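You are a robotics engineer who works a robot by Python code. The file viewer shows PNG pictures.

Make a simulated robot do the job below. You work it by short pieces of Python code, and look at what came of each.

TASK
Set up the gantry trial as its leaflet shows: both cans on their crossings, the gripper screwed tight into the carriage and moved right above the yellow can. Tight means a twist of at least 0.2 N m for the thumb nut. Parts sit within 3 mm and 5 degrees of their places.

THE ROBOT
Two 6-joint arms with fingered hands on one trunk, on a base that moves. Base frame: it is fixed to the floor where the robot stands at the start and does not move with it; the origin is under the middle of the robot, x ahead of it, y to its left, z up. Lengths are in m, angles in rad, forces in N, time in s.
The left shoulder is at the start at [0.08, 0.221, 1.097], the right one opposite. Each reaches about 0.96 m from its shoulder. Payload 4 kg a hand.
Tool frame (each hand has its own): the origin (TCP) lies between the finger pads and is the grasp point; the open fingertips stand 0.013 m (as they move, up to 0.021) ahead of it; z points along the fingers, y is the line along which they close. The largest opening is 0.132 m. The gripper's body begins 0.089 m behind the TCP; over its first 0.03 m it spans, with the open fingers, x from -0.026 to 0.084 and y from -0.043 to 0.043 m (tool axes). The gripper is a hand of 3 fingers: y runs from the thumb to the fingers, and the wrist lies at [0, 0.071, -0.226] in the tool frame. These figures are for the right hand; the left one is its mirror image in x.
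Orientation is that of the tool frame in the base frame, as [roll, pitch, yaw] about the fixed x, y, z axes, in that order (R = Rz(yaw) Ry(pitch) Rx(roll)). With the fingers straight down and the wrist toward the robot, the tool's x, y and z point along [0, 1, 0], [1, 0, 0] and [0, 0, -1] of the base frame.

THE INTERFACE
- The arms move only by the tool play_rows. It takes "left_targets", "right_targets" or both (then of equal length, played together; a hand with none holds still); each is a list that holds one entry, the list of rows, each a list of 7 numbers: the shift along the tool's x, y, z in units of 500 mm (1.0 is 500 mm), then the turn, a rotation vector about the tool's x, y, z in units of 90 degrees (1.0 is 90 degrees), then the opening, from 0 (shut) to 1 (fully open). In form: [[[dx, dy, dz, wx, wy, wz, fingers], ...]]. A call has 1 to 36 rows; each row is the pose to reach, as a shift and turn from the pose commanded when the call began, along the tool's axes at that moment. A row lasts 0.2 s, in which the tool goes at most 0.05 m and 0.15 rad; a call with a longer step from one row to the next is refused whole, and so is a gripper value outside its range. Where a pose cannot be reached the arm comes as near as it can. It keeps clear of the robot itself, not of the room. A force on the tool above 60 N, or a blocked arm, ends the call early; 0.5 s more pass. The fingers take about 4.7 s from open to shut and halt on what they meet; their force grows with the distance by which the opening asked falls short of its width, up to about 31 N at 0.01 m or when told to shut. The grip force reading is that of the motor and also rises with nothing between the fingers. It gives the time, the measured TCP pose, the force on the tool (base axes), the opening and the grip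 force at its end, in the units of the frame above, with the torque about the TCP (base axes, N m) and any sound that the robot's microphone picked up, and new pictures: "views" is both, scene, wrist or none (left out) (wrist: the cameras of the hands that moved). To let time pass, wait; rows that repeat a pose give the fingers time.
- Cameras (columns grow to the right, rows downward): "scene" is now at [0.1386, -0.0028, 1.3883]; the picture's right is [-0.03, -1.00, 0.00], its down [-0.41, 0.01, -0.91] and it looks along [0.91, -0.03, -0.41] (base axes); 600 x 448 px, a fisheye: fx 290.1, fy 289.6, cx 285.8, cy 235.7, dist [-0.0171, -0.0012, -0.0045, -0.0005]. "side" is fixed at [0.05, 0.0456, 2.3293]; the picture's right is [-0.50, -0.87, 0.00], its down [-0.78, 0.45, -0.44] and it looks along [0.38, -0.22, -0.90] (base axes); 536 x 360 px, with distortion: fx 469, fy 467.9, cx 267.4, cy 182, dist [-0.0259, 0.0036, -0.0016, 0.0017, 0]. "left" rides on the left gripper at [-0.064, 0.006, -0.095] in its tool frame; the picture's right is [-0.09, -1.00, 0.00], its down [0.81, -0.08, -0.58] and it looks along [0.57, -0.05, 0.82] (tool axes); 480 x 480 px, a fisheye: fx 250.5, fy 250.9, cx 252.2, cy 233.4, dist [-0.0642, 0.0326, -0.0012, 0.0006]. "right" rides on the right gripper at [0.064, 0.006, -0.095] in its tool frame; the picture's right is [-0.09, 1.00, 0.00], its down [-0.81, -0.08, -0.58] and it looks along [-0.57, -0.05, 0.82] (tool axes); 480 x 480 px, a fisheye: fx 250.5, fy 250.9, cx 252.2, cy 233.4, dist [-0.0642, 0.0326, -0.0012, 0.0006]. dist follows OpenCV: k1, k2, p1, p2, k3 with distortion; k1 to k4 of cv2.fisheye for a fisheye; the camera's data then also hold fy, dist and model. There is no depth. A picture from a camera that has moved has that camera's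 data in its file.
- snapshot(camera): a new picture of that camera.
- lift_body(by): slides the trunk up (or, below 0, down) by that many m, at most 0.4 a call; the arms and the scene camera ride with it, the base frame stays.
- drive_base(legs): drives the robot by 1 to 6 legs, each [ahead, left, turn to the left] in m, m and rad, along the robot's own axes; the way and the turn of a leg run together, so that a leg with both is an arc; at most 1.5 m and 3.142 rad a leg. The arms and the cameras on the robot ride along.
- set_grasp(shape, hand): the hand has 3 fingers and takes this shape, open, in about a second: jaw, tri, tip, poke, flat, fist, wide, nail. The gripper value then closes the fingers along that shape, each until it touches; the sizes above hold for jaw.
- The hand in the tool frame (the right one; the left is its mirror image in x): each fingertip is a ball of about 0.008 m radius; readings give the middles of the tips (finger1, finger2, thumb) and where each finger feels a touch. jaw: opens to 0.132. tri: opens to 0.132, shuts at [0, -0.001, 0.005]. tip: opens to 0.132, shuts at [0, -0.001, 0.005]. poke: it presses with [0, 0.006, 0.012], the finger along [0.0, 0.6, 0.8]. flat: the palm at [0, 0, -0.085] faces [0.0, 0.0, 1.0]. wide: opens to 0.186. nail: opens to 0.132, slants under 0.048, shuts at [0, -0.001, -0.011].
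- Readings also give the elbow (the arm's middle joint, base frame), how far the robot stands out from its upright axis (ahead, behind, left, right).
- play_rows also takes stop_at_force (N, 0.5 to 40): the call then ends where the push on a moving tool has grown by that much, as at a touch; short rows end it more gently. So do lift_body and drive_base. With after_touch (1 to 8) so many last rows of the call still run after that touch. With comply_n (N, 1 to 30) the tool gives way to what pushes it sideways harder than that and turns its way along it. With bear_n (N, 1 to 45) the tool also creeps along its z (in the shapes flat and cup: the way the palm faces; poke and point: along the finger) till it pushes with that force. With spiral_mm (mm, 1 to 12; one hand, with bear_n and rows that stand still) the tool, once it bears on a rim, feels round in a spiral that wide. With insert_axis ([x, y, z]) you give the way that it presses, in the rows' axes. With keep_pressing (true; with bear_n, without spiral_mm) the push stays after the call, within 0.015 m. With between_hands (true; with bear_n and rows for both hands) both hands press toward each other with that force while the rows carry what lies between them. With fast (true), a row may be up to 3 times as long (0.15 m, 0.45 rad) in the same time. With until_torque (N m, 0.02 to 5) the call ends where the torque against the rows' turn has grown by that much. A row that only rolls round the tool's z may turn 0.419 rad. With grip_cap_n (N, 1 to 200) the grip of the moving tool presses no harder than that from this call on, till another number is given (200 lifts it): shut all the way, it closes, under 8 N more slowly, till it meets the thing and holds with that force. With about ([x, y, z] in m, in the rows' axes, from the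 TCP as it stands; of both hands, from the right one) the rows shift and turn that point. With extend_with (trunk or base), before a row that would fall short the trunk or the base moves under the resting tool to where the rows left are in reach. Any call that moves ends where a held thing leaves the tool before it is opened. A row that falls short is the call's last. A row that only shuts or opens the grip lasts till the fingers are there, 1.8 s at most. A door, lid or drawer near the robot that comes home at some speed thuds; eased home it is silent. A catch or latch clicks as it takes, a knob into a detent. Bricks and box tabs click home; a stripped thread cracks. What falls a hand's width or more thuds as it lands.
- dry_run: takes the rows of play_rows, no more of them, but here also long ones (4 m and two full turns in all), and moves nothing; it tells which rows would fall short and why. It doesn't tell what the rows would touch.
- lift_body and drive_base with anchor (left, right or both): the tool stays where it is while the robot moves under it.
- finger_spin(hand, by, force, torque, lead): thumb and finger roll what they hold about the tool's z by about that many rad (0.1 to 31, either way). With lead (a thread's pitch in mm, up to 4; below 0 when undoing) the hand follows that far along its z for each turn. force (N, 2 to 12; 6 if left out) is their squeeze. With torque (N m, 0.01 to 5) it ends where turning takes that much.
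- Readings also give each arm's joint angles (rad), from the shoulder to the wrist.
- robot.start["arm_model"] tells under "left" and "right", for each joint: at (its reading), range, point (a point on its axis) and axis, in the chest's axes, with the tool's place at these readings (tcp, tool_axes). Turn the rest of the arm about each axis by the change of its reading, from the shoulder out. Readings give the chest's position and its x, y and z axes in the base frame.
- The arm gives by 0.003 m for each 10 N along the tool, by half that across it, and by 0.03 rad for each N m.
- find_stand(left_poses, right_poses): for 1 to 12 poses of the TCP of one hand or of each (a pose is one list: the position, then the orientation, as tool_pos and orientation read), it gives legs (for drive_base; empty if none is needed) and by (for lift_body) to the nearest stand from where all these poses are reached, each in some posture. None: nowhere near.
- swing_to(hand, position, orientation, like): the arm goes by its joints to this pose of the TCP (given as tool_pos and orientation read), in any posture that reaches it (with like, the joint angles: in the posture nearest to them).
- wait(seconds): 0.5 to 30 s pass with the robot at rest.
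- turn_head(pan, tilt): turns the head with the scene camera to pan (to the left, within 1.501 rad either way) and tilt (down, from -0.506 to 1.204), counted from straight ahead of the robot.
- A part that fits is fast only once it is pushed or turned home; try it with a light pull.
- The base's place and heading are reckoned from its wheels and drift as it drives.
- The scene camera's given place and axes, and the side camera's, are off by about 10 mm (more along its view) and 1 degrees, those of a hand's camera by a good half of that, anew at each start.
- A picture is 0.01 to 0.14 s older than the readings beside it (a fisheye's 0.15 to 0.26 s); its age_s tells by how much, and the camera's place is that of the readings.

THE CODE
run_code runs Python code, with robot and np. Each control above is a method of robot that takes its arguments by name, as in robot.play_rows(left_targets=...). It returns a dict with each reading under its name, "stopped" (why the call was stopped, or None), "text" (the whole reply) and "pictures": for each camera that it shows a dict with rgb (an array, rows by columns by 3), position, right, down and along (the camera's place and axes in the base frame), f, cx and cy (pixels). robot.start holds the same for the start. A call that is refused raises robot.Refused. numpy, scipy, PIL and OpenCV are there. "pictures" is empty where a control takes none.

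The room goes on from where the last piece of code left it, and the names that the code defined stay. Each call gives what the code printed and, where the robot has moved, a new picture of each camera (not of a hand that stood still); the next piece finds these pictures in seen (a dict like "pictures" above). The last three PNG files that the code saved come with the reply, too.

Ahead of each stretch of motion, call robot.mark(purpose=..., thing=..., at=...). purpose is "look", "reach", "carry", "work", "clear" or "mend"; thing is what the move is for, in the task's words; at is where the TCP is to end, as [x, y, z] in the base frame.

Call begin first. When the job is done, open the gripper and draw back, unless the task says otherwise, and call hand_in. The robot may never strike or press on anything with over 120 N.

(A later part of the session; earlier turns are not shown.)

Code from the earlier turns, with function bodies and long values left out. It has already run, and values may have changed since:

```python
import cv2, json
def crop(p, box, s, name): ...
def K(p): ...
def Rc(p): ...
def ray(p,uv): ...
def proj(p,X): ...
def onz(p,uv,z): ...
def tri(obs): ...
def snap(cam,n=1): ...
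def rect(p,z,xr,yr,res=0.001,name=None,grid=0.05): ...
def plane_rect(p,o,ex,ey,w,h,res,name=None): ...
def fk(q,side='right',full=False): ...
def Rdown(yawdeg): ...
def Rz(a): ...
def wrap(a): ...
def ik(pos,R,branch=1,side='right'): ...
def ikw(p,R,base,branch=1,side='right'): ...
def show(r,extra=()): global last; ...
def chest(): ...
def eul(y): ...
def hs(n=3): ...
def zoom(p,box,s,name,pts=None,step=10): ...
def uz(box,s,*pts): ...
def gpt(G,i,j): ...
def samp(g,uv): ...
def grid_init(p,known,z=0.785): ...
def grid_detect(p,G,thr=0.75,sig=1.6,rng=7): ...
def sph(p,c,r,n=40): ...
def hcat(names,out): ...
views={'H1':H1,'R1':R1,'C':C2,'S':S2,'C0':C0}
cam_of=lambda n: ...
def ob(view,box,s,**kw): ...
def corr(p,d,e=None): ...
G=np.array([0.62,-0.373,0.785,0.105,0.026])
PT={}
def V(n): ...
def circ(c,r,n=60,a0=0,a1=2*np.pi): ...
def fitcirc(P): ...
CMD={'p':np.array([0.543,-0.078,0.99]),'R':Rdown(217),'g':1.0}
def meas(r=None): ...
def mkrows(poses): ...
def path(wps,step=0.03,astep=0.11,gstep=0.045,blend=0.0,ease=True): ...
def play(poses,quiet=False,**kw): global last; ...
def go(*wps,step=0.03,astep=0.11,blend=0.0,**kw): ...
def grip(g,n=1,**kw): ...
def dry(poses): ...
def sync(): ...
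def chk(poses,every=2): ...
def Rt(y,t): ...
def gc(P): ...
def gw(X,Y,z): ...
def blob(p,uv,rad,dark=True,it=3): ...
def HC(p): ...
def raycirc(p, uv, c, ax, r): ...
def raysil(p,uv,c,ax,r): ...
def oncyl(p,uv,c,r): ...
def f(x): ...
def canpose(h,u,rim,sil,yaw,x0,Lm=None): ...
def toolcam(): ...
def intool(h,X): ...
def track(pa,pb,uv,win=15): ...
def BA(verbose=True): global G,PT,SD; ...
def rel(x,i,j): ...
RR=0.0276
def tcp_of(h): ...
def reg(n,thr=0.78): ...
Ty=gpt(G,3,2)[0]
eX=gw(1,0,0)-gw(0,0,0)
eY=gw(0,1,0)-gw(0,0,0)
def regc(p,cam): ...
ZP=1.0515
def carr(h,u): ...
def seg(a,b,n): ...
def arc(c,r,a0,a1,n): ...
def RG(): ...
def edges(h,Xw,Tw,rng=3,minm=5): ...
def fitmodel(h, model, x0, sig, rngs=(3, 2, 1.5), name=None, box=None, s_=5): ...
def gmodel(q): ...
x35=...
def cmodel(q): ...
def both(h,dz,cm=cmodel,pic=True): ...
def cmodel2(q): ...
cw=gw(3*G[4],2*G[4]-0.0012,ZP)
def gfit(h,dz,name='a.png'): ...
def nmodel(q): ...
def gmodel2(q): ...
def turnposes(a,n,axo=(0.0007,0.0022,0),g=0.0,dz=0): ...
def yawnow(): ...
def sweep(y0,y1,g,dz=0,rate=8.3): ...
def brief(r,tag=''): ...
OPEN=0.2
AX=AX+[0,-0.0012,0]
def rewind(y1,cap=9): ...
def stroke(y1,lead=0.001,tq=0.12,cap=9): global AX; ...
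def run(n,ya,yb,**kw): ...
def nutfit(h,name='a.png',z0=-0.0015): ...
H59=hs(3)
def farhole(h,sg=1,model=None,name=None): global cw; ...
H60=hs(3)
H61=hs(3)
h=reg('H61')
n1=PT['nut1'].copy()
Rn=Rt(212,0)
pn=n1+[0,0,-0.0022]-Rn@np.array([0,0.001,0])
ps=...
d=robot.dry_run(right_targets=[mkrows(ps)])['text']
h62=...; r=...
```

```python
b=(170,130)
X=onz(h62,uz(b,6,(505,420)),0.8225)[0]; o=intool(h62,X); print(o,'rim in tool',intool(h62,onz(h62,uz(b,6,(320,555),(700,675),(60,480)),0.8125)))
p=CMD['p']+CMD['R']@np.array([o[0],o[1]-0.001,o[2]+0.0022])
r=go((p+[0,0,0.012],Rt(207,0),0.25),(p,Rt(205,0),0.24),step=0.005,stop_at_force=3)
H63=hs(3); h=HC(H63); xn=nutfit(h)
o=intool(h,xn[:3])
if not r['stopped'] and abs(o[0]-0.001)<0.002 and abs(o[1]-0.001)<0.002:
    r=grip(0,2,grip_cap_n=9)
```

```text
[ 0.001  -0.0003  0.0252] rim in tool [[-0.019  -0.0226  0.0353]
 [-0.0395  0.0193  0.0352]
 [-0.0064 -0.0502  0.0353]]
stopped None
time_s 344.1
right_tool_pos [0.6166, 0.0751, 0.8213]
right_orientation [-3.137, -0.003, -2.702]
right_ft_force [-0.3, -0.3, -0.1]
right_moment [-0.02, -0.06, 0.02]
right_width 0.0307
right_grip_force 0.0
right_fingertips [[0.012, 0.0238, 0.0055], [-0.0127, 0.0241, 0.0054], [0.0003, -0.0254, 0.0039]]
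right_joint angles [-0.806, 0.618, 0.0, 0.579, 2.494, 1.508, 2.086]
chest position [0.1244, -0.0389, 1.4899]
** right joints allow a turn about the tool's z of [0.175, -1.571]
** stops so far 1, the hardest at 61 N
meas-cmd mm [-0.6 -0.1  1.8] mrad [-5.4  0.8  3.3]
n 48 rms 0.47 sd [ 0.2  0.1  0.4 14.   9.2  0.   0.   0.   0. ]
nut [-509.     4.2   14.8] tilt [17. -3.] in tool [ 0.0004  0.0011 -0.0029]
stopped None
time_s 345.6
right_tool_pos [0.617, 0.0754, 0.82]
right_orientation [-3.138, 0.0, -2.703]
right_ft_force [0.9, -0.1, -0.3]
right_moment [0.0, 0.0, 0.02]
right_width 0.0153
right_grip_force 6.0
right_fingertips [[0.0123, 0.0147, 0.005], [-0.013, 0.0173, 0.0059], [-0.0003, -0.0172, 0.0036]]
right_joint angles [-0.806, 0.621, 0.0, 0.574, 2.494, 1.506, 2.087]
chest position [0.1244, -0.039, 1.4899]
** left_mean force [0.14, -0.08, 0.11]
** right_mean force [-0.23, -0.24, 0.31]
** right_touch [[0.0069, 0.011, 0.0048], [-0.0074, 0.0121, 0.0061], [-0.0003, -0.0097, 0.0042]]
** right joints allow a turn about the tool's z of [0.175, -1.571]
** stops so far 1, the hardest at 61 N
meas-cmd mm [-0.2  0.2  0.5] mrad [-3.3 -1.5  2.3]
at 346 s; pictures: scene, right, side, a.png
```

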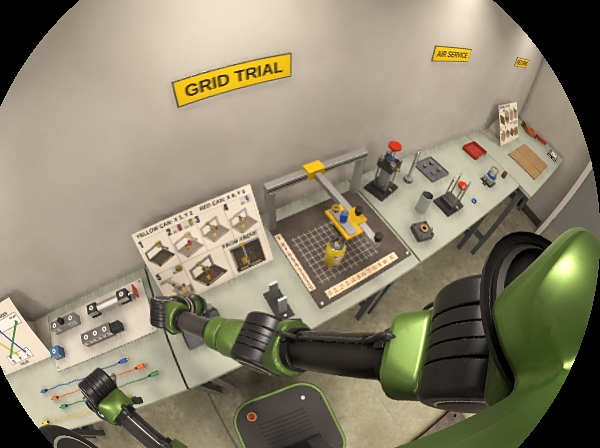

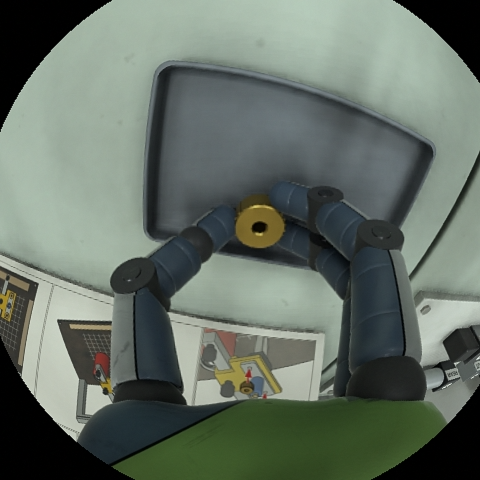

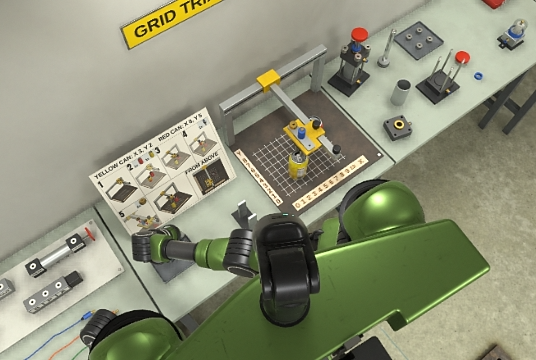

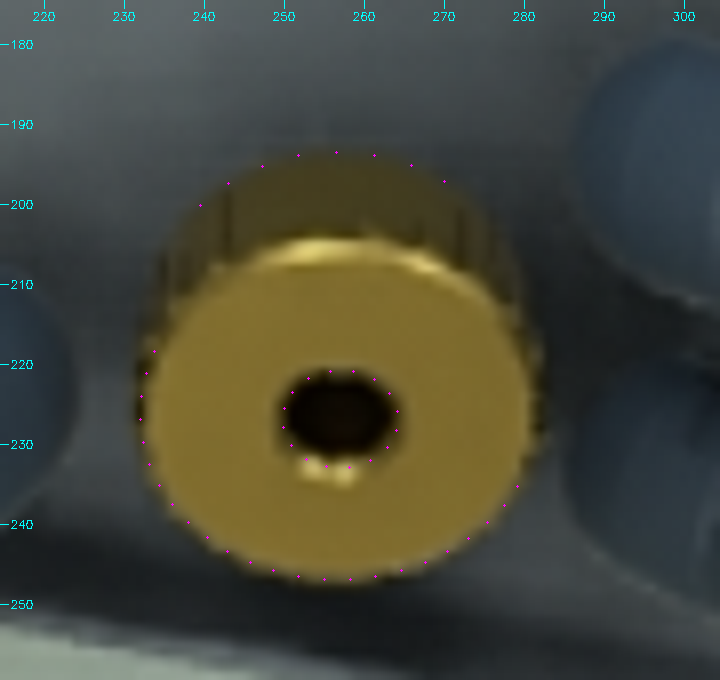

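```python
cw=gw(3*G[4]+0.0017,2*G[4]+0.001,ZP); sn=cw-0.042*eY+[0,0,0.0125]
robot.mark(purpose='carry',thing='thumb nut',at=[float(v) for v in sn+[0,0,0.012]])
r=robot.lift_body(by=0.092); CMD['p']=CMD['p']+[0,0,0.092]; print(r['stopped'],r['right_width'],r['right_grip_force']); last=r
Rs=Rt(217,0)
pf=sn-Rs@np.array([0,0.0023,0])+[0,0,0.04]
ps=path([((0.618,0.0,0.99),Rt(214,0)),((0.62,-0.16,1.07),Rt(219,0)),(gw(-0.005,0.008,1.12),Rs),(pf+[0,0.008,0.01],Rs),(pf,Rs)],0.035,0.11,blend=2)
chk(ps,3); d=robot.dry_run(right_targets=[mkrows(ps)])['text']; print(d)
if 'every row' in d and r['right_width']>0.012:
    r=play(ps,grip_cap_n=10)
    H64=hs(3); views['H64']=H64; h64=reg('H64')
    xn=nutfit(h64,None)
    zoom(H64,(150,130,320,290),6,'a.png',np.vstack([proj(h64,circ(sn,0.0025,20)),proj(h64,cw+[0,0,0.0065]+gmodel(x35[6:])[:,:3]@RG().T)]))
```

```text
None 0.0154 6.5
[0.617 0.069 0.918] [-0.8   0.57  0.67  2.49  1.54  2.04] 0.000 m 0.37 j4 [ 0.37 -0.09  1.29]
[0.618 0.004 0.983] [-0.71  0.31  1.28  2.45  1.68  1.65] 0.000 m 0.33 j5 [ 0.32 -0.16  1.24]
[ 0.619 -0.085  1.033] [-0.55  0.16  1.64  2.44  1.69  1.36] 0.000 m 0.32 j5 [ 0.29 -0.21  1.22]
[ 0.619 -0.178  1.074] [-0.35  0.07  1.87  2.48  1.66  1.09] 0.000 m 0.35 j5 [ 0.26 -0.24  1.21]
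[ 0.617 -0.277  1.1  ] [-0.1   0.03  2.    2.56  1.61  0.86] 0.000 m 0.30 j4 [ 0.25 -0.25  1.21]
[ 0.619 -0.377  1.118] [0.16 0.06 2.02 2.68 1.54 0.65] 0.000 m 0.18 j4 [ 0.26 -0.27  1.21]
[ 0.627 -0.439  1.104] [0.31 0.11 1.92 2.76 1.44 0.55] 0.000 m 0.10 j4 [ 0.28 -0.28  1.21]
every row is in reach
right fingertips at the last pose, as now bent (base frame): [[0.608, -0.434, 1.1], [0.626, -0.418, 1.099], [0.637, -0.452, 1.101]]
stopped None
time_s 352.8
right_tool_pos [0.6262, -0.439, 1.1062]
right_orientation [3.14, 0.002, -2.494]
right_ft_force [0.0, 0.6, -1.2]
right_moment [0.03, -0.02, 0.03]
right_width 0.0162
right_grip_force 7.1
right_fingertips [[0.0123, 0.0147, 0.005], [-0.0121, 0.0169, 0.0051], [-0.0003, -0.0172, 0.0036]]
right_joint angles [0.312, 0.101, 0.0, 1.934, 2.763, 1.443, 0.545]
chest position [0.124, -0.0413, 1.5813]
** right_touch [[0.0068, 0.0104, 0.0057], [-0.0087, 0.0113, 0.0043], [-0.0002, -0.0097, 0.0043]]
** right joints allow a turn about the tool's z of [1.047, -0.175]
** stops so far 1, the hardest at 61 N
meas-cmd mm [-1.  -0.5  2.2] mrad [ 2.5 -0.6  1.8]
H64 26 ev [-0.3  0.6 -1.1  1.8  1.5  1.9] rms 0.10
n 44 rms 0.53 sd [ 0.3  0.2  0.4 18.3 14.7  0.   0.   0.   0. ]
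nut [  2.1 -42.4 299.5] tilt [ 24. -15.] in tool [ 0.0002  0.0023 -0.0033]
at 353 s; pictures: scene, right, left, side, a.png
```

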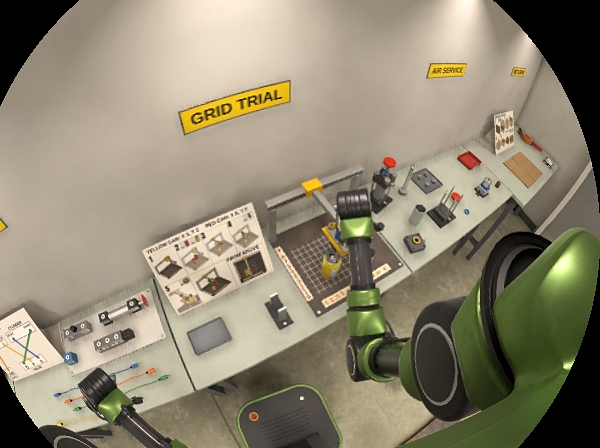

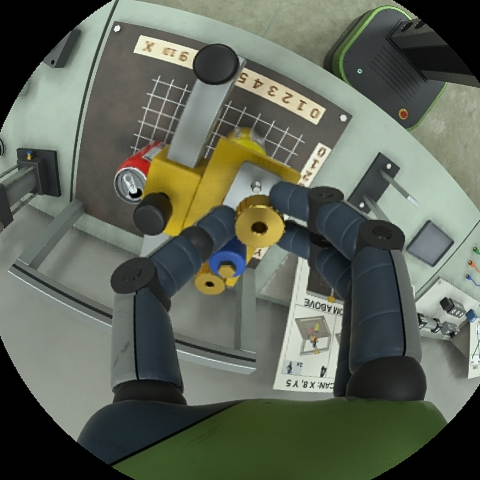

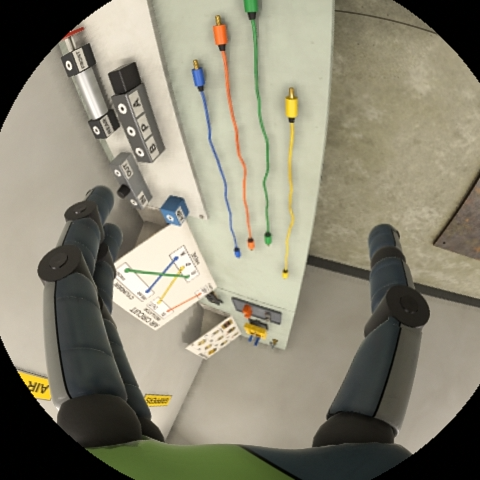

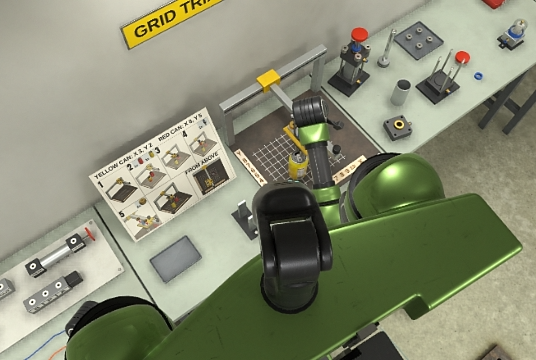

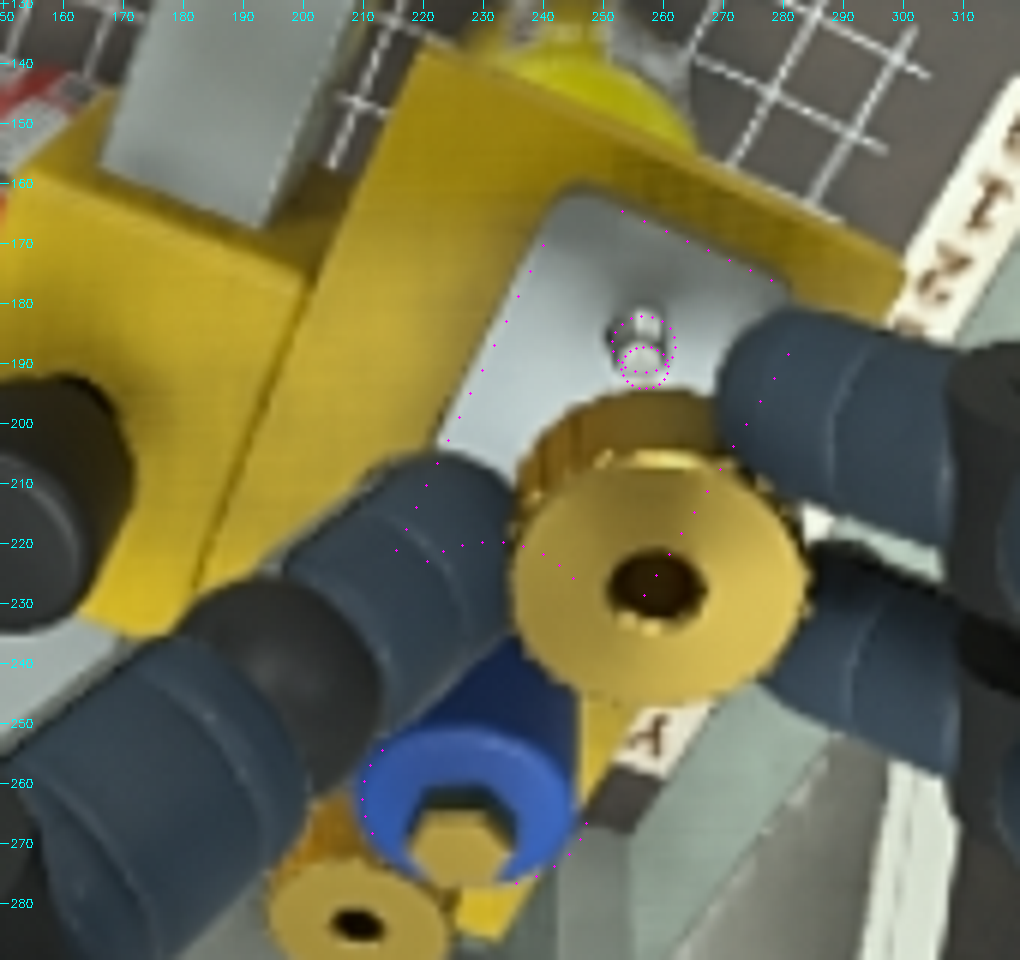

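```python
st=onz(h64,uz((150,130),6,(641,363)),1.0645)[0]; print(rel(st,3,2))
nb=xn[:3]+tcp_of(h64)[1]@np.array([-0.0011,0,0]); e=(st-nb)*[1,1,0]; print(e)
print('far nut top',rel(onz(h64,uz((150,130),6,(358,926)),1.0747)[0],3,2))
p=CMD['p']+e; pf=p.copy()
r=go((p+[0,0,-0.006],None),(p+[0,0,-0.022],None),step=0.005,stop_at_force=3,quiet=True); print(r['stopped'])
if not r['stopped']: r=go((p+[0,0,-0.034],None),step=0.0015,stop_at_force=3)
H65=hs(3); views['H65']=H65; h65=reg('H65')
xn=nutfit(h65)
```

```text
[  2.4 -41.5 255.6]
[ 0.     -0.0009 -0.    ]
far nut top [  2.7  42.5 265.8]
None
stopped stopped in row 9 (right hand): the force on the tool changed by as much as was asked; the commanded pose now lies on the row's line, as far along as the tool got
time_s 356.8
right_tool_pos [0.6268, -0.4398, 1.0759]
right_orientation [3.138, 0.0, -2.494]
right_ft_force [-2.2, -1.2, 0.6]
right_moment [0.04, 0.04, 0.02]
right_width 0.0163
right_grip_force 8.5
right_fingertips [[0.0123, 0.0147, 0.005], [-0.0121, 0.0169, 0.0051], [0.0, -0.0153, 0.004]]
right_joint angles [0.312, 0.08, 0.0, 1.869, 2.758, 1.365, 0.576]
chest position [0.1238, -0.0417, 1.5813]
** right_touch [[0.0071, 0.0112, 0.0055], [-0.0089, 0.0123, 0.0052], [0.0003, -0.01, 0.0041]]
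** right joints allow a turn about the tool's z of [1.222, -0.175]
** stops so far 1, the hardest at 61 N
** stopped in row 9 (right hand) the force on the tool changed by as much as was asked; the commanded pose now lies on the row's line, as far along as the tool got
meas-cmd mm [0. 0. 0.] mrad [2.9 2.2 1.8]
H65 24 ev [-0.1  0.1 -0.3  0.8  0.3  0.8] rms 0.11
n 46 rms 0.53 sd [ 0.3  0.2  0.4 12.2 15.6  0.   0.   0.   0. ]
nut [  2.7 -41.6 270.7] tilt [ 10. -19.] in tool [ 0.0003  0.0025 -0.0037]
at 357 s; pictures: scene, right, side, a.png
```

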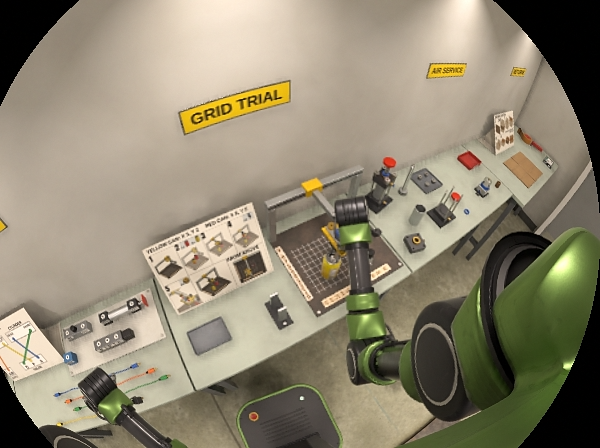

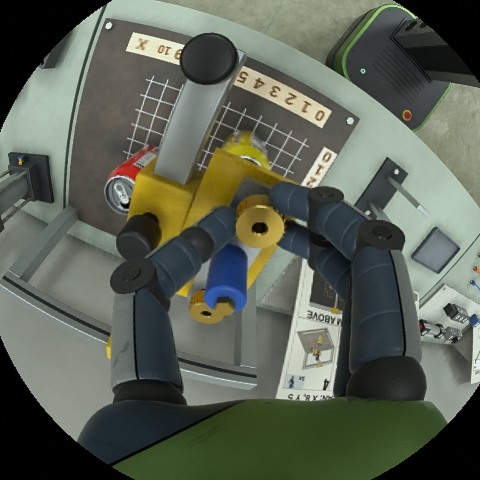

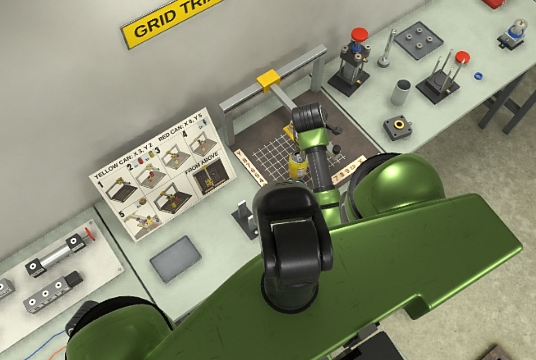

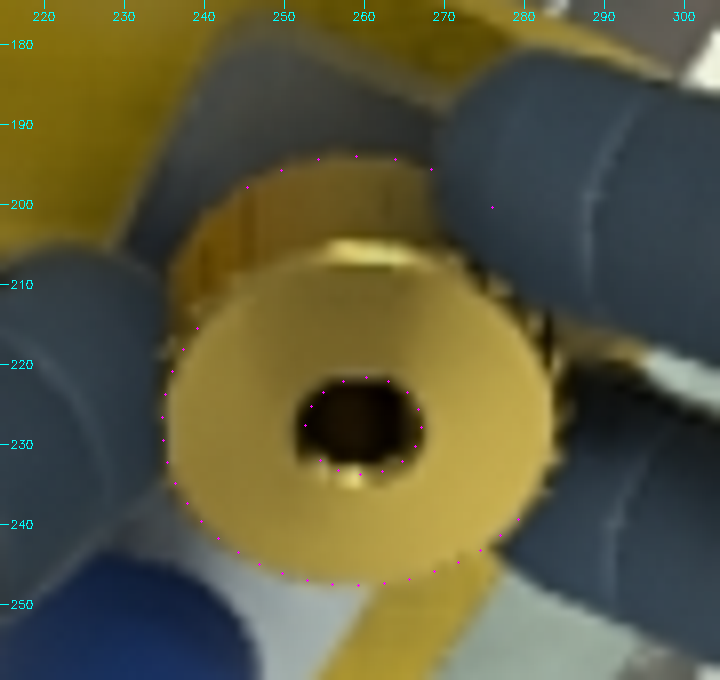

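```python
robot.mark(purpose='work',thing='thumb nut',at=[float(v) for v in np.r_[pf[:2],1.073]])
CMD['p']=np.r_[pf[:2],1.0757]
AXO=np.array([-0.0003,0.002,0]); AX=CMD['p']+CMD['R']@AXO+[-0.0006,-0.0003,0]
ps=sweep(217,163,0.0,rate=6); ps=[(AX-CMD['R']@AXO,CMD['R'],0.0)]*2+ps; pe=ps[-1][0].copy()
r=play(ps+[ps[-1]]*2,bear_n=4,grip_cap_n=12)
CMD['p']=np.r_[pe[:2],r['right_tool_pos'][2]-0.001]; p=CMD['p'].copy()
Ha=hs(2); views['Ha']=Ha; xa=nutfit(reg('Ha'),None)
r=play([(p+[0,0,0.0015],CMD['R'],0)]+[(p+[0,0,0.003],CMD['R'],0)]*3)
Hb=hs(2); views['Hb']=Hb; xb=nutfit(reg('Hb'))
```

```text
stopped None
time_s 359.7
right_tool_pos [0.6253, -0.4398, 1.0758]
right_orientation [3.138, 0.007, 2.848]
right_ft_force [-0.7, 2.0, 3.0]
right_moment [0.05, -0.04, 0.05]
right_width 0.0165
right_grip_force 12.5
right_fingertips [[0.0123, 0.0147, 0.005], [-0.0121, 0.0169, 0.0051], [0.0, -0.0153, 0.004]]
right_joint angles [0.25, 0.218, 0.0, 1.693, 2.414, 1.852, 1.389]
chest position [0.1237, -0.0405, 1.5809]
** left_mean force [-0.26, -0.15, 0.31]
** right_mean force [-0.86, 2.04, 2.6]
** right_touch [[0.0068, 0.0116, 0.0048], [-0.0092, 0.0124, 0.0047], [0.0, -0.0105, 0.0039]]
** right joints allow a turn about the tool's z of [0.175, -1.047]
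** stops so far 1, the hardest at 61 N
meas-cmd mm [0. 0. 0.] mrad [ 1.4 -7.7  3.1]
Ha 28 ev [-0.3 -0.1 -0.7 -0.5  1.8  9.1] rms 0.12
n 47 rms 0.41 sd [ 0.3  0.1  0.4 12.6  9.2  0.   0.   0.   0. ]
nut [  1.  -41.8 270.6] tilt [16. -3.] in tool [ 0.0008  0.0024 -0.0048]
stopped None
time_s 360.7
right_tool_pos [0.6255, -0.4399, 1.0752]
right_orientation [3.136, 0.006, 2.847]
right_ft_force [0.2, 2.1, -0.7]
right_moment [0.02, -0.07, -0.03]
right_width 0.0161
right_grip_force 11.7
right_fingertips [[0.0123, 0.0147, 0.005], [-0.0121, 0.0169, 0.0051], [0.0, -0.0153, 0.004]]
right_joint angles [0.25, 0.218, 0.0, 1.696, 2.414, 1.857, 1.384]
chest position [0.1257, -0.0412, 1.5817]
** left_mean force [-0.04, -0.08, 0.06]
** right_mean force [0.43, 2.28, -0.89]
** right_touch [[0.0075, 0.0109, 0.0054], [-0.0093, 0.0116, 0.0056], [0.0011, -0.0104, 0.003]]
** right joints allow a turn about the tool's z of [0.175, -1.047]
** stops so far 1, the hardest at 61 N
meas-cmd mm [ 0.7 -0.1 -2.6] mrad [ 3.6 -7.4  2.1]
Hb 28 ev [ 0.6 -0.3 -0.6 -0.5  0.1  0.5] rms 0.11
n 48 rms 0.51 sd [ 0.3  0.1  0.4 11.1  9.9  0.   0.   0.   0. ]
nut [  1.6 -42.  270.5] tilt [11.  5.] in tool [ 0.0006  0.0025 -0.0041]
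at 361 s; pictures: scene, right, side, a.png
```

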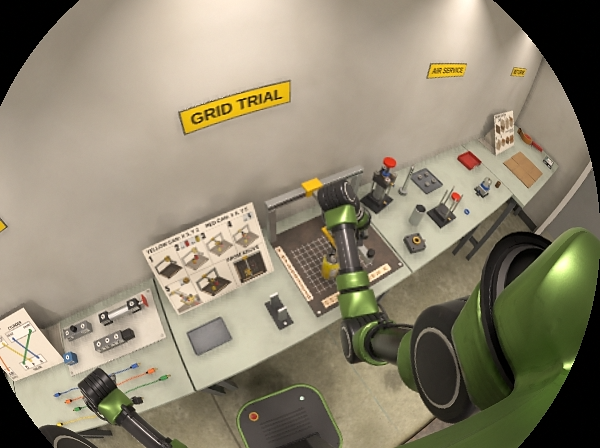

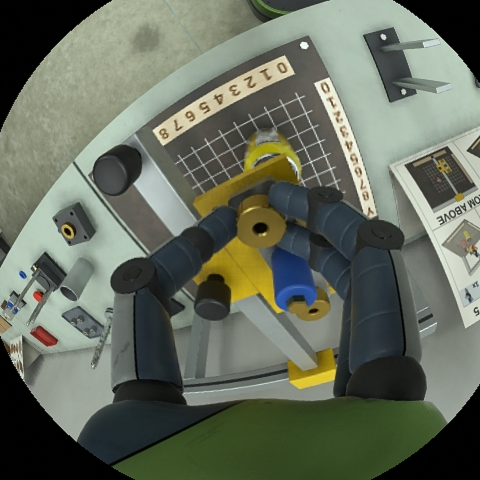

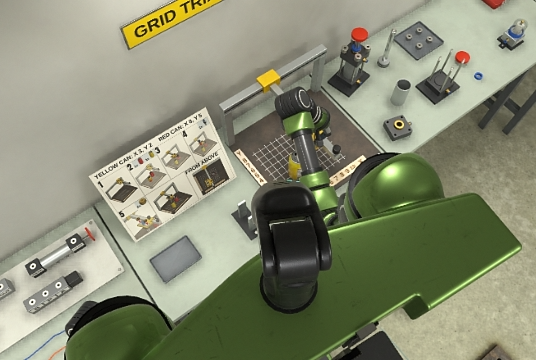

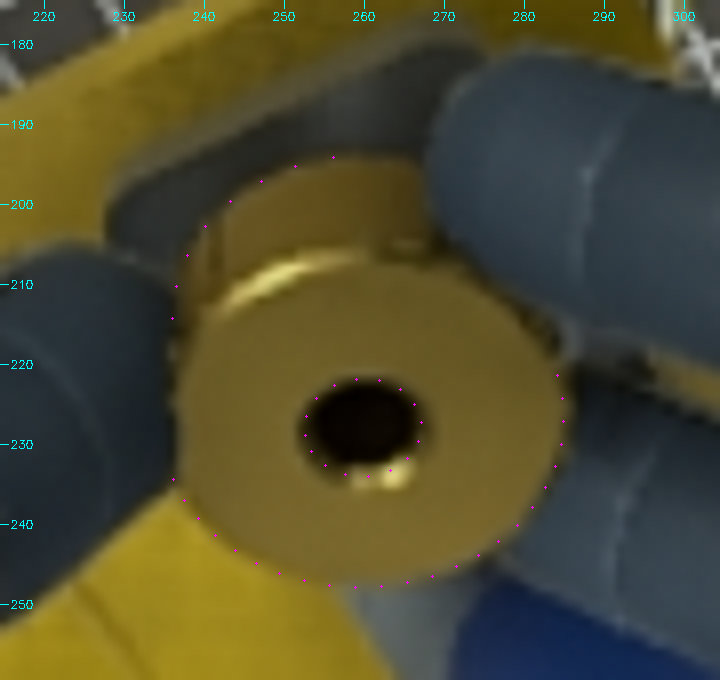

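```python
CMD['p'][2]=1.0753
AX=np.r_[AX[:2]+[-0.0004,0.0009],1.075]; ZMIN=1.0738; AXO=np.array([0,0.0018,0])
ok=run(1,219,161)
Hc=hs(2); views['Hc']=Hc; xn=nutfit(reg('Hc'),None)
if ok and abs(xn[2]-xb[2])<0.002:
    ok=run(11,219,160)
    Hc=hs(2); views['Hc']=Hc; xn=nutfit(reg('Hc'))
```

```text
back t 364.8 z 1.0765 F [1.8, -1.7, 0.0] Mz 0.01 w 0.0174 gf 8.9 touchz [0.0043, 0.0047, 0.0049]  
 fwd t 366.9 z 1.0757 F [1.3, 1.8, -0.5] Mz -0.01 w 0.0172 gf 8.8 touchz [0.0044, 0.0049, 0.0034]  
Hc 28 ev [ 0.1  0.2 -1.4  0.4  1.1  8.3] rms 0.12
n 48 rms 0.49 sd [ 0.3  0.1  0.4 12.2  8.9  0.   0.   0.   0. ]
nut [  1.5 -41.3 270.3] tilt [12. -1.] in tool [ 0.0007  0.0019 -0.0035]
back t 370.9 z 1.0762 F [0.9, -1.1, -0.3] Mz -0.01 w 0.0172 gf 6.8 touchz [0.0066, 0.0048, 0.0034]  
 fwd t 373.1 z 1.0769 F [0.8, 1.8, 0.1] Mz 0.04 w 0.0181 gf 8.8 touchz [0.005, 0.0057, 0.0031]  
back t 377.2 z 1.0760 F [0.9, -1.6, -0.1] Mz 0.0 w 0.0161 gf 6.5 touchz [0.0053, 0.0048, 0.004]  
 fwd t 379.4 z 1.0752 F [1.2, -0.9, -0.5] Mz 0.05 w 0.0162 gf 6.6 touchz [0.0053, 0.005, 0.0037]  
back t 383.5 z 1.0753 F [0.2, -0.3, -0.2] Mz 0.0 w 0.0165 gf 6.3 touchz [0.0048, 0.0047, 0.0041]  
 fwd t 386.3 z 1.0762 F [-0.2, 2.1, 0.1] Mz 0.0 w 0.0149 gf 6.4 touchz [0.0057, 0.0059, 0.0035]  
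back t 391.4 z 1.0740 F [0.4, -2.1, -0.3] Mz -0.04 w 0.0153 gf 5.9 touchz [0.0051, 0.0052, 0.0037]  
 fwd t 393.8 z 1.0744 F [1.8, 2.2, -0.2] Mz 0.06 w 0.017 gf 9.4 touchz [0.0056, 0.005, 0.0038]  
back t 397.9 z 1.0750 F [-0.2, -1.7, 0.6] Mz 0.01 w 0.0181 gf 8.7 touchz [0.005, 0.005, 0.0027]  
 fwd t 400.2 z 1.0756 F [0.0, 1.3, 0.8] Mz 0.03 w 0.0172 gf 9.2 touchz [0.0047, 0.0044, 0.0034]  
back t 404.2 z 1.0751 F [1.7, -2.7, 0.2] Mz 0.0 w 0.0159 gf 8.8 touchz [0.0047, 0.0051, 0.0039]  
 fwd t 406.6 z 1.0743 F [3.8, 0.5, 0.1] Mz 0.03 w 0.0159 gf 8.1 touchz [0.0048, 0.0041, 0.0034]  
back t 410.6 z 1.0745 F [-0.4, 0.1, -0.7] Mz 0.02 w 0.016 gf 5.6 touchz [0.0055, 0.0057, 0.0047]  
 fwd t 412.9 z 1.0741 F [1.4, 2.0, -0.6] Mz 0.01 w 0.0156 gf 8.9 touchz [0.0049, 0.0067, 0.0047]  
back t 417.0 z 1.0748 F [-0.1, 0.5, -0.1] Mz -0.02 w 0.0175 gf 8.7 touchz [0.0055, 0.0047, 0.0043]  
 fwd t 419.2 z 1.0738 F [3.6, 1.2, -0.7] Mz 0.03 w 0.0165 gf 9.3 touchz [0.0055, 0.0051, 0.0038]  
back t 423.2 z 1.0744 F [0.9, -1.0, -1.3] Mz 0.03 w 0.019 gf 9.0 touchz [0.0051, 0.0052, 0.0034]  
 fwd t 425.4 z 1.0738 F [2.8, 0.4, 1.1] Mz 0.0 w 0.019 gf 8.8 touchz [0.0048, 0.0047, 0.0034]  
back t 429.5 z 1.0756 F [-0.9, -1.4, 0.2] Mz 0.02 w 0.0169 gf 8.9 touchz [0.0051, 0.0044, 0.004]  
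 fwd t 431.7 z 1.0755 F [3.7, -0.1, 0.4] Mz 0.03 w 0.0163 gf 9.2 touchz [0.0042, 0.0046, 0.0045]  
back t 435.7 z 1.0740 F [0.8, -0.5, 0.4] Mz 0.0 w 0.0176 gf 9.3 touchz [0.0049, 0.0048, 0.0041]  
 fwd t 438.0 z 1.0744 F [3.1, 0.9, -0.5] Mz -0.03 w 0.0173 gf 9.2 touchz [0.005, 0.0048, 0.0034]  
Hc 29 ev [-0.4  0.1 -1.5  0.5  2.2  6.7] rms 0.12
n 48 rms 0.45 sd [0.2 0.1 0.4 8.9 8.6 0.  0.  0.  0. ]
nut [  1.6 -42.  268.6] tilt [ 6. -2.] in tool [ 0.0013  0.0011 -0.0037]
at 438 s; pictures: scene, side, a.png
```

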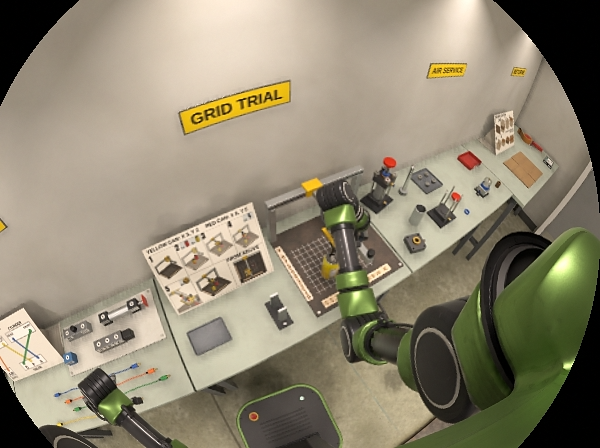

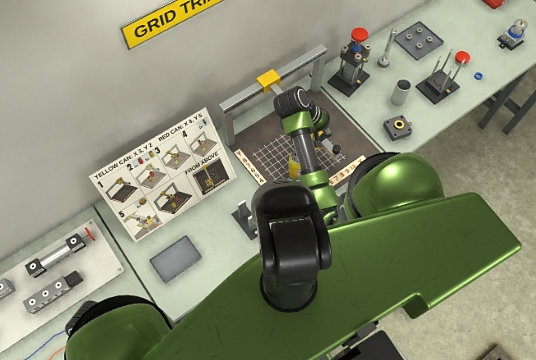

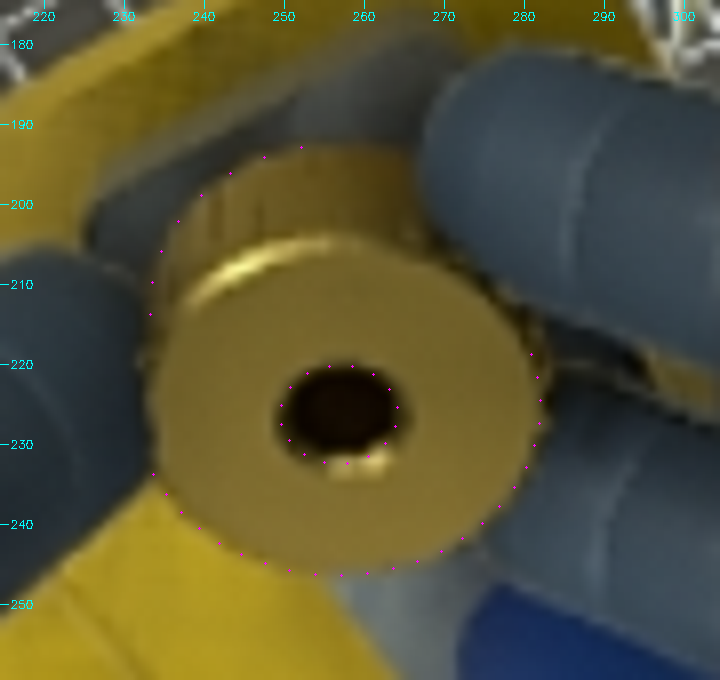

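```python
AX=AX+[0,0.0005,0]
ok=run(16,219,161)
Hc=hs(2); views['Hc']=Hc; h=reg('Hc'); xn=nutfit(h); print(yawnow())
```

```text
back t 442.0 z 1.0735 F [1.3, -0.6, 0.1] Mz 0.03 w 0.0149 gf 6.9 touchz [0.0064, 0.0044, 0.0043]  
 fwd t 444.1 z 1.0733 F [3.9, -2.0, 0.1] Mz 0.03 w 0.0162 gf 8.6 touchz [0.005, 0.0053, 0.0035]  
back t 448.2 z 1.0743 F [1.5, -0.8, 0.0] Mz 0.01 w 0.0165 gf 9.4 touchz [0.005, 0.0064, 0.0044]  
 fwd t 450.2 z 1.0758 F [3.0, -2.2, -0.1] Mz -0.02 w 0.0172 gf 8.8 touchz [0.0053, 0.0052, 0.0041]  
back t 454.0 z 1.0740 F [2.2, -1.6, -0.2] Mz 0.05 w 0.0166 gf 9.3 touchz [0.0057, 0.0039, 0.0038]  
 fwd t 456.1 z 1.0737 F [2.1, -1.7, -0.4] Mz 0.05 w 0.0167 gf 9.4 touchz [0.0054, 0.0055, 0.0043]  
back t 460.2 z 1.0735 F [1.1, -1.8, 0.9] Mz 0.02 w 0.0178 gf 8.5 touchz [0.0044, 0.0047, 0.0043]  
 fwd t 462.2 z 1.0745 F [2.0, -2.6, 0.1] Mz 0.0 w 0.0168 gf 9.1 touchz [0.005, 0.0049, 0.0046]  
back t 466.1 z 1.0749 F [-0.8, -0.3, -0.1] Mz -0.01 w 0.0181 gf 6.4 touchz [0.0052, 0.0048, 0.0037]  
 fwd t 468.2 z 1.0741 F [-0.6, 0.3, -0.1] Mz -0.03 w 0.0181 gf 6.4 touchz [0.0048, 0.0055, 0.0037]  
back t 472.0 z 1.0751 F [1.7, -3.0, 0.1] Mz -0.01 w 0.0161 gf 9.1 touchz [0.0054, 0.004, 0.0037]  
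 fwd t 474.0 z 1.0742 F [2.7, -2.2, -0.1] Mz 0.0 w 0.017 gf 9.4 touchz [0.0056, 0.0058, 0.0034]  
back t 477.8 z 1.0747 F [1.0, -1.1, 0.2] Mz 0.01 w 0.0166 gf 6.2 touchz [0.0049, 0.0054, 0.0042]  
 fwd t 479.9 z 1.0745 F [-0.6, -0.9, -0.7] Mz 0.01 w 0.0175 gf 6.2 touchz [0.0046, 0.0044, 0.0035]  
back t 483.8 z 1.0740 F [1.1, -0.8, -0.1] Mz 0.03 w 0.0161 gf 7.2 touchz [0.0049, 0.0046, 0.0042]  
 fwd t 485.8 z 1.0739 F [1.6, -1.2, -0.7] Mz 0.0 w 0.016 gf 9.1 touchz [0.0046, 0.0042, 0.0036]  
back t 489.7 z 1.0745 F [1.7, -0.2, 0.5] Mz -0.02 w 0.0153 gf 9.6 touchz [0.0054, 0.0059, 0.0036]  
 fwd t 491.7 z 1.0754 F [2.7, -2.9, -0.9] Mz 0.03 w 0.0155 gf 8.9 touchz [0.0042, 0.0054, 0.0043]  
back t 495.7 z 1.0746 F [2.7, -1.8, -0.5] Mz 0.02 w 0.0175 gf 8.7 touchz [0.0049, 0.0044, 0.0043]  
 fwd t 497.7 z 1.0743 F [0.7, -1.6, -0.7] Mz 0.02 w 0.0177 gf 8.8 touchz [0.005, 0.0045, 0.0032]  
back t 501.6 z 1.0748 F [-0.1, 0.0, 0.4] Mz 0.01 w 0.0185 gf 7.1 touchz [0.0049, 0.0053, 0.0034]  
 fwd t 503.6 z 1.0746 F [1.8, -1.0, -0.5] Mz 0.01 w 0.0168 gf 9.0 touchz [0.0052, 0.0047, 0.0046]  
back t 507.4 z 1.0748 F [0.3, 0.8, 0.2] Mz -0.01 w 0.0171 gf 5.8 touchz [0.0054, 0.0047, 0.0044]  
 fwd t 509.4 z 1.0753 F [-1.9, 0.4, 0.0] Mz 0.02 w 0.0173 gf 8.8 touchz [0.0046, 0.0049, 0.0044]  
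back t 513.5 z 1.0749 F [-0.3, -0.7, 0.0] Mz 0.0 w 0.0186 gf 7.1 touchz [0.0048, 0.0052, 0.0047]  
 fwd t 515.5 z 1.0745 F [-1.5, -0.4, 0.2] Mz 0.06 w 0.0175 gf 9.0 touchz [0.0056, 0.0054, 0.0043]  
back t 519.2 z 1.0745 F [0.2, -0.2, -0.8] Mz -0.01 w 0.0185 gf 8.7 touchz [0.0045, 0.005, 0.0044]  
 fwd t 521.4 z 1.0747 F [-2.6, -1.3, -0.7] Mz 0.1 w 0.0172 gf 8.7 touchz [0.0034, 0.0045, 0.0027] stopped in row 5 (right hand): the torque grew by the amount asked; the commanded pose is now the measured one 
Hc 20 ev [ -0.1   0.3  -1.6   2.6   1.2 -11.2] rms 0.16
n 44 rms 0.46 sd [0.3 0.1 0.4 9.3 9.2 0.  0.  0.  0. ]
nut [  1.5 -43.6 267.1] tilt [ 6. -3.] in tool [ 0.0001  0.0021 -0.0024]
183.47170332019337
at 521 s; pictures: scene, right, side, a.png
```

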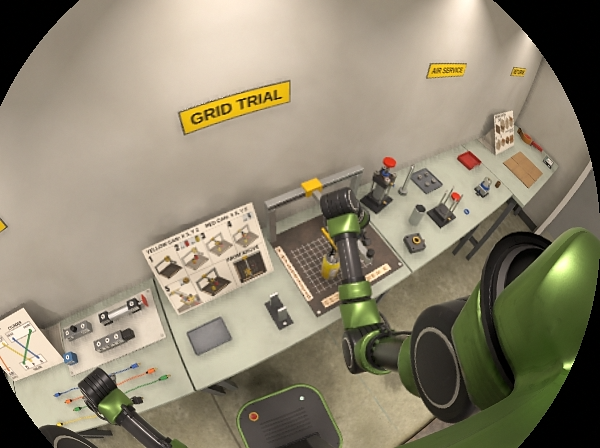

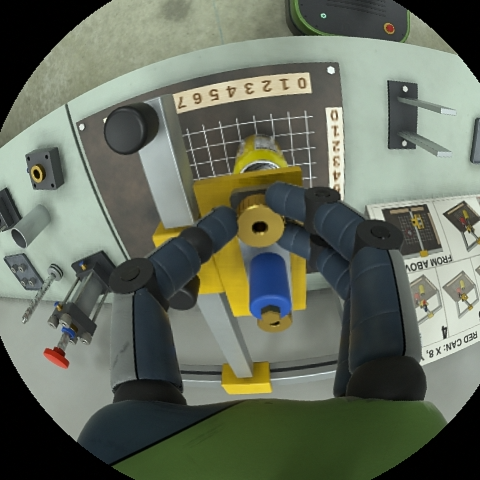

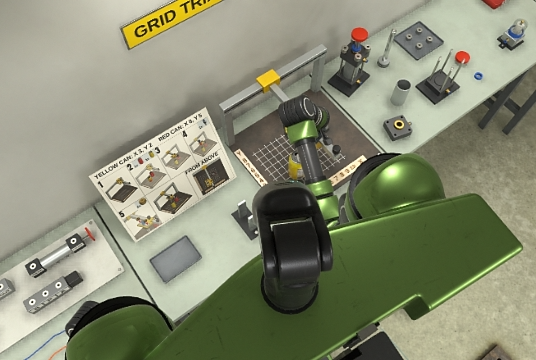

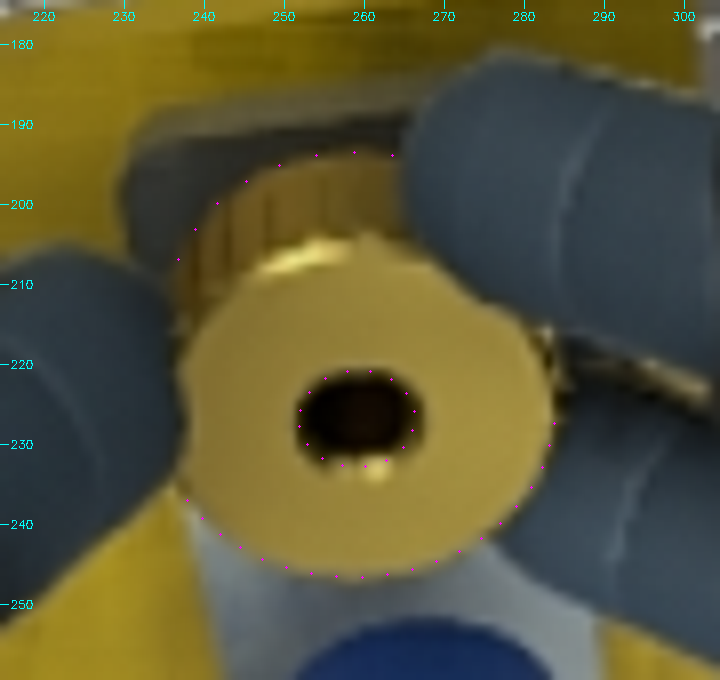

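```python
CMD['p']=np.r_[(AX-CMD['R']@AXO)[:2]+[-0.0004,-0.0002],AX[2]]
r=play([(CMD['p'],CMD['R'],OPEN)]+sweep(yawnow(),215,OPEN),quiet=True); brief(r)
Hc=hs(3); views['Hc']=Hc; h=reg('Hc'); xn=nutfit(h,None); o=intool(h,xn[:3])
dd=CMD['R']@np.array([o[0]-0.001,o[1]-0.0017,0]); print(dd)
AX=AX+dd+[0,0,-0.0007]
p=AX-CMD['R']@AXO
r=play([(p,CMD['R'],OPEN)]+[(p,CMD['R'],0)]*3,grip_cap_n=28)
r=play(sweep(215,168,0.0,0,rate=2.5),until_torque=0.31,grip_cap_n=28); print(yawnow())
r=robot.wait(seconds=0.5); show(r)
Hc=hs(3); views['Hc']=Hc; h=reg('Hc'); xn=nutfit(h)
```

```text
t 523.7 z 1.0745 F [-0.1, -0.3, 0.0] Mz 0.03 w 0.0267 gf 0.1 touchz []  
Hc 23 ev [-0.9  0.9 -1.   4.4  3.7 -4.7] rms 0.11
n 46 rms 0.49 sd [ 0.2  0.1  0.4 11.7 17.4  0.   0.   0.   0. ]
nut [  1.4 -43.3 266.2] tilt [ 10. -27.] in tool [ 0.0008  0.0011 -0.001 ]
[ 0.0005 -0.0004 -0.    ]
stopped None
time_s 525.2
right_tool_pos [0.6257, -0.4387, 1.073]
right_orientation [-3.139, 0.002, -2.529]
right_ft_force [0.1, -2.1, -0.5]
right_moment [0.05, 0.03, -0.02]
right_width 0.0188
right_grip_force 18.9
right_fingertips [[0.0116, 0.014, 0.0042], [-0.0124, 0.0153, 0.0052], [0.0001, -0.0181, 0.0035]]
right_joint angles [0.304, 0.073, 0.0, 1.868, 2.731, 1.367, 0.62]
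chest position [0.1237, -0.0419, 1.5816]
** left_mean force [-0.14, -0.24, 0.4]
** right_mean force [-0.77, -1.02, -0.11]
** right_touch [[0.0072, 0.0098, 0.0036], [-0.0082, 0.0103, 0.0041], [-0.0008, -0.0109, 0.003]]
** right joints allow a turn about the tool's z of [1.047, -0.175]
** stops so far 1, the hardest at 61 N
meas-cmd mm [-1.1 -0.3 -0.1] mrad [-1.  -3.1  1.7]
stopped stopped in row 13 (right hand): the torque grew by the amount asked; the commanded pose is now the measured one
time_s 531.3
right_tool_pos [0.6251, -0.4383, 1.0727]
right_orientation [3.136, 0.006, -3.034]
right_ft_force [-2.0, 0.1, -0.1]
right_moment [0.05, 0.0, 0.26]
right_width 0.0187
right_grip_force 28.2
right_fingertips [[0.0118, 0.0129, 0.0039], [-0.0123, 0.0163, 0.0055], [-0.0002, -0.0168, 0.0029]]
right_joint angles [0.258, 0.145, 0.0, 1.78, 2.503, 1.62, 1.075]
chest position [0.1235, -0.0418, 1.5816]
** right_touch [[0.0062, 0.0098, 0.0041], [-0.009, 0.0119, 0.0048], [0.0001, -0.0093, 0.0025]]
** right joints allow a turn about the tool's z of [0.524, -0.698]
** stops so far 1, the hardest at 61 N
** stopped in row 13 (right hand) the torque grew by the amount asked; the commanded pose is now the measured one
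meas-cmd mm [0. 0. 0.] mrad [0. 0. 0.]
186.16460495730826
stopped None
time_s 531.8
right_tool_pos [0.625, -0.4382, 1.0728]
right_orientation [3.136, 0.007, -3.034]
right_ft_force [-1.1, -0.1, -0.2]
right_moment [0.03, 0.01, 0.25]
right_width 0.0183
right_grip_force 28.3
right_fingertips [[0.0118, 0.0129, 0.0039], [-0.0123, 0.0163, 0.0055], [-0.0002, -0.0168, 0.0029]]
right_joint angles [0.258, 0.143, 0.0, 1.782, 2.505, 1.62, 1.073]
chest position [0.1237, -0.0417, 1.5816]
** left_mean force [-0.06, 0.14, 0.27]
** right_mean force [-1.88, -0.05, -0.07]
** right_touch [[0.0068, 0.0106, 0.0042], [-0.0089, 0.011, 0.0049], [-0.0001, -0.0097, 0.0033]]
** stops so far 1, the hardest at 61 N
Hc 21 ev [ 0.3  0.4  0.4  1.1 -0.9 -0.7] rms 0.13
n 43 rms 0.41 sd [ 0.3  0.1  0.4 10.6  9.2  0.   0.   0.   0. ]
nut [  1.7 -43.8 267.2] tilt [10. -3.] in tool [ 0.0002  0.002  -0.0037]
at 532 s; pictures: scene, side, a.png
```

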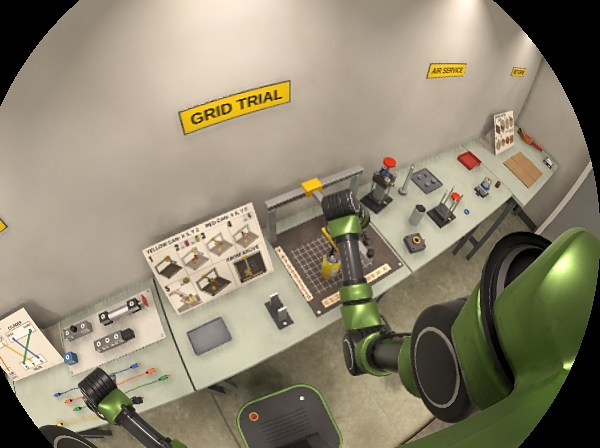

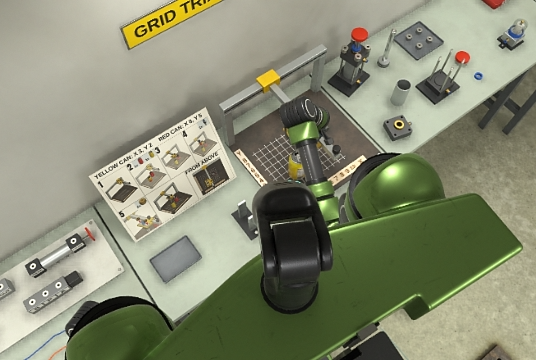

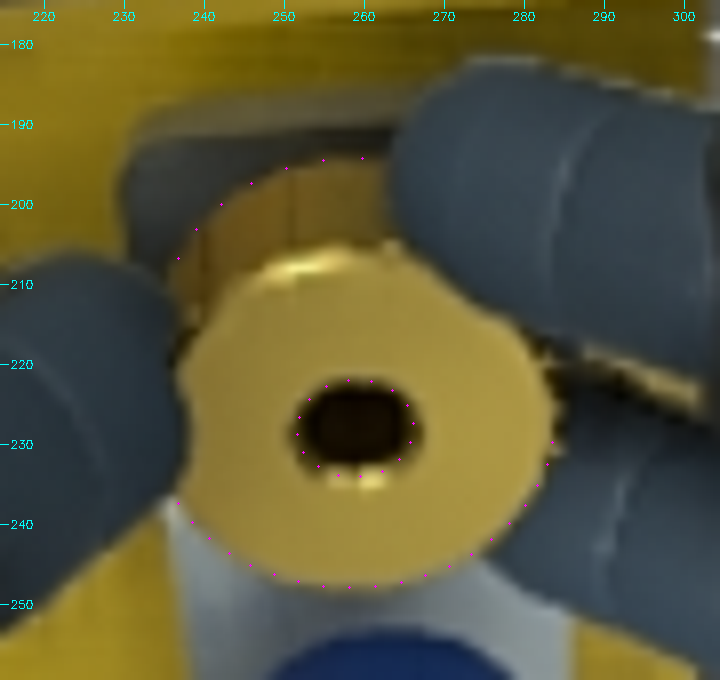

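```python
y0=yawnow(); CMD['R']=Rdown(y0); AX=CMD['p']+CMD['R']@AXO
r=play(sweep(y0,y0-15,0.0,0,rate=2.5),until_torque=0.12,grip_cap_n=28); print(yawnow())
print([robot.snapshot(camera='right').get('right_moment') for i in range(3)])
Hc=hs(3); views['Hc']=Hc; h=reg('Hc'); xn=nutfit(h,None)
def cmodel3(q):
    return np.vstack([seg((-0.023,-0.0602,0),(0.031,-0.0602,0),16),seg((-0.0262,0.025,0),(-0.0262,0.055,0),6),seg((0.0349,-0.058,0),(0.0349,-0.04,0),5)])
cw=gw(3*G[4]+0.0017,2*G[4]-0.0007,ZP)
zoom(Hc,(175,120,345,340),5,'a.png',np.vstack([proj(h,cw+cmodel3(0)[:,:3]@RG().T),proj(h,circ(Ty+[0,0,.1215],RR))]))
```

```text
stopped None
time_s 533.9
right_tool_pos [0.6223, -0.4374, 1.0719]
right_orientation [3.129, 0.005, 2.987]
right_ft_force [-3.9, 2.3, 0.1]
right_moment [0.05, -0.04, 0.18]
right_width 0.0179
right_grip_force 28.1
right_fingertips [[0.0109, 0.0098, 0.0033], [-0.0117, 0.0174, 0.0048], [0.0004, -0.0151, 0.0027]]
right_joint angles [0.251, 0.185, 0.0, 1.728, 2.443, 1.77, 1.283]
chest position [0.1232, -0.0413, 1.5816]
** right_touch [[0.0056, 0.0079, 0.0031], [-0.0107, 0.0135, 0.0052], [-0.0018, -0.0099, 0.0038]]
** right joints allow a turn about the tool's z of [0.349, -0.873]
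** stops so far 1, the hardest at 61 N
meas-cmd mm [-2.3  0.9 -0.8] mrad [11.7 -6.9 -0.4]
171.16460495730826
[None, None, None]
Hc 28 ev [-0.3 -0.2 -0.8 -1.6  0.7  9.6] rms 0.12
n 10 rms 0.59 sd [ 0.6  0.2  1.1 10.  10.3  0.   0.   0.   0. ]
nut [  0.4 -40.8 259.2] tilt [1. 3.] in tool [-0.0032  0.0021  0.0038]
at 534 s; pictures: scene, right, side, a.png
```

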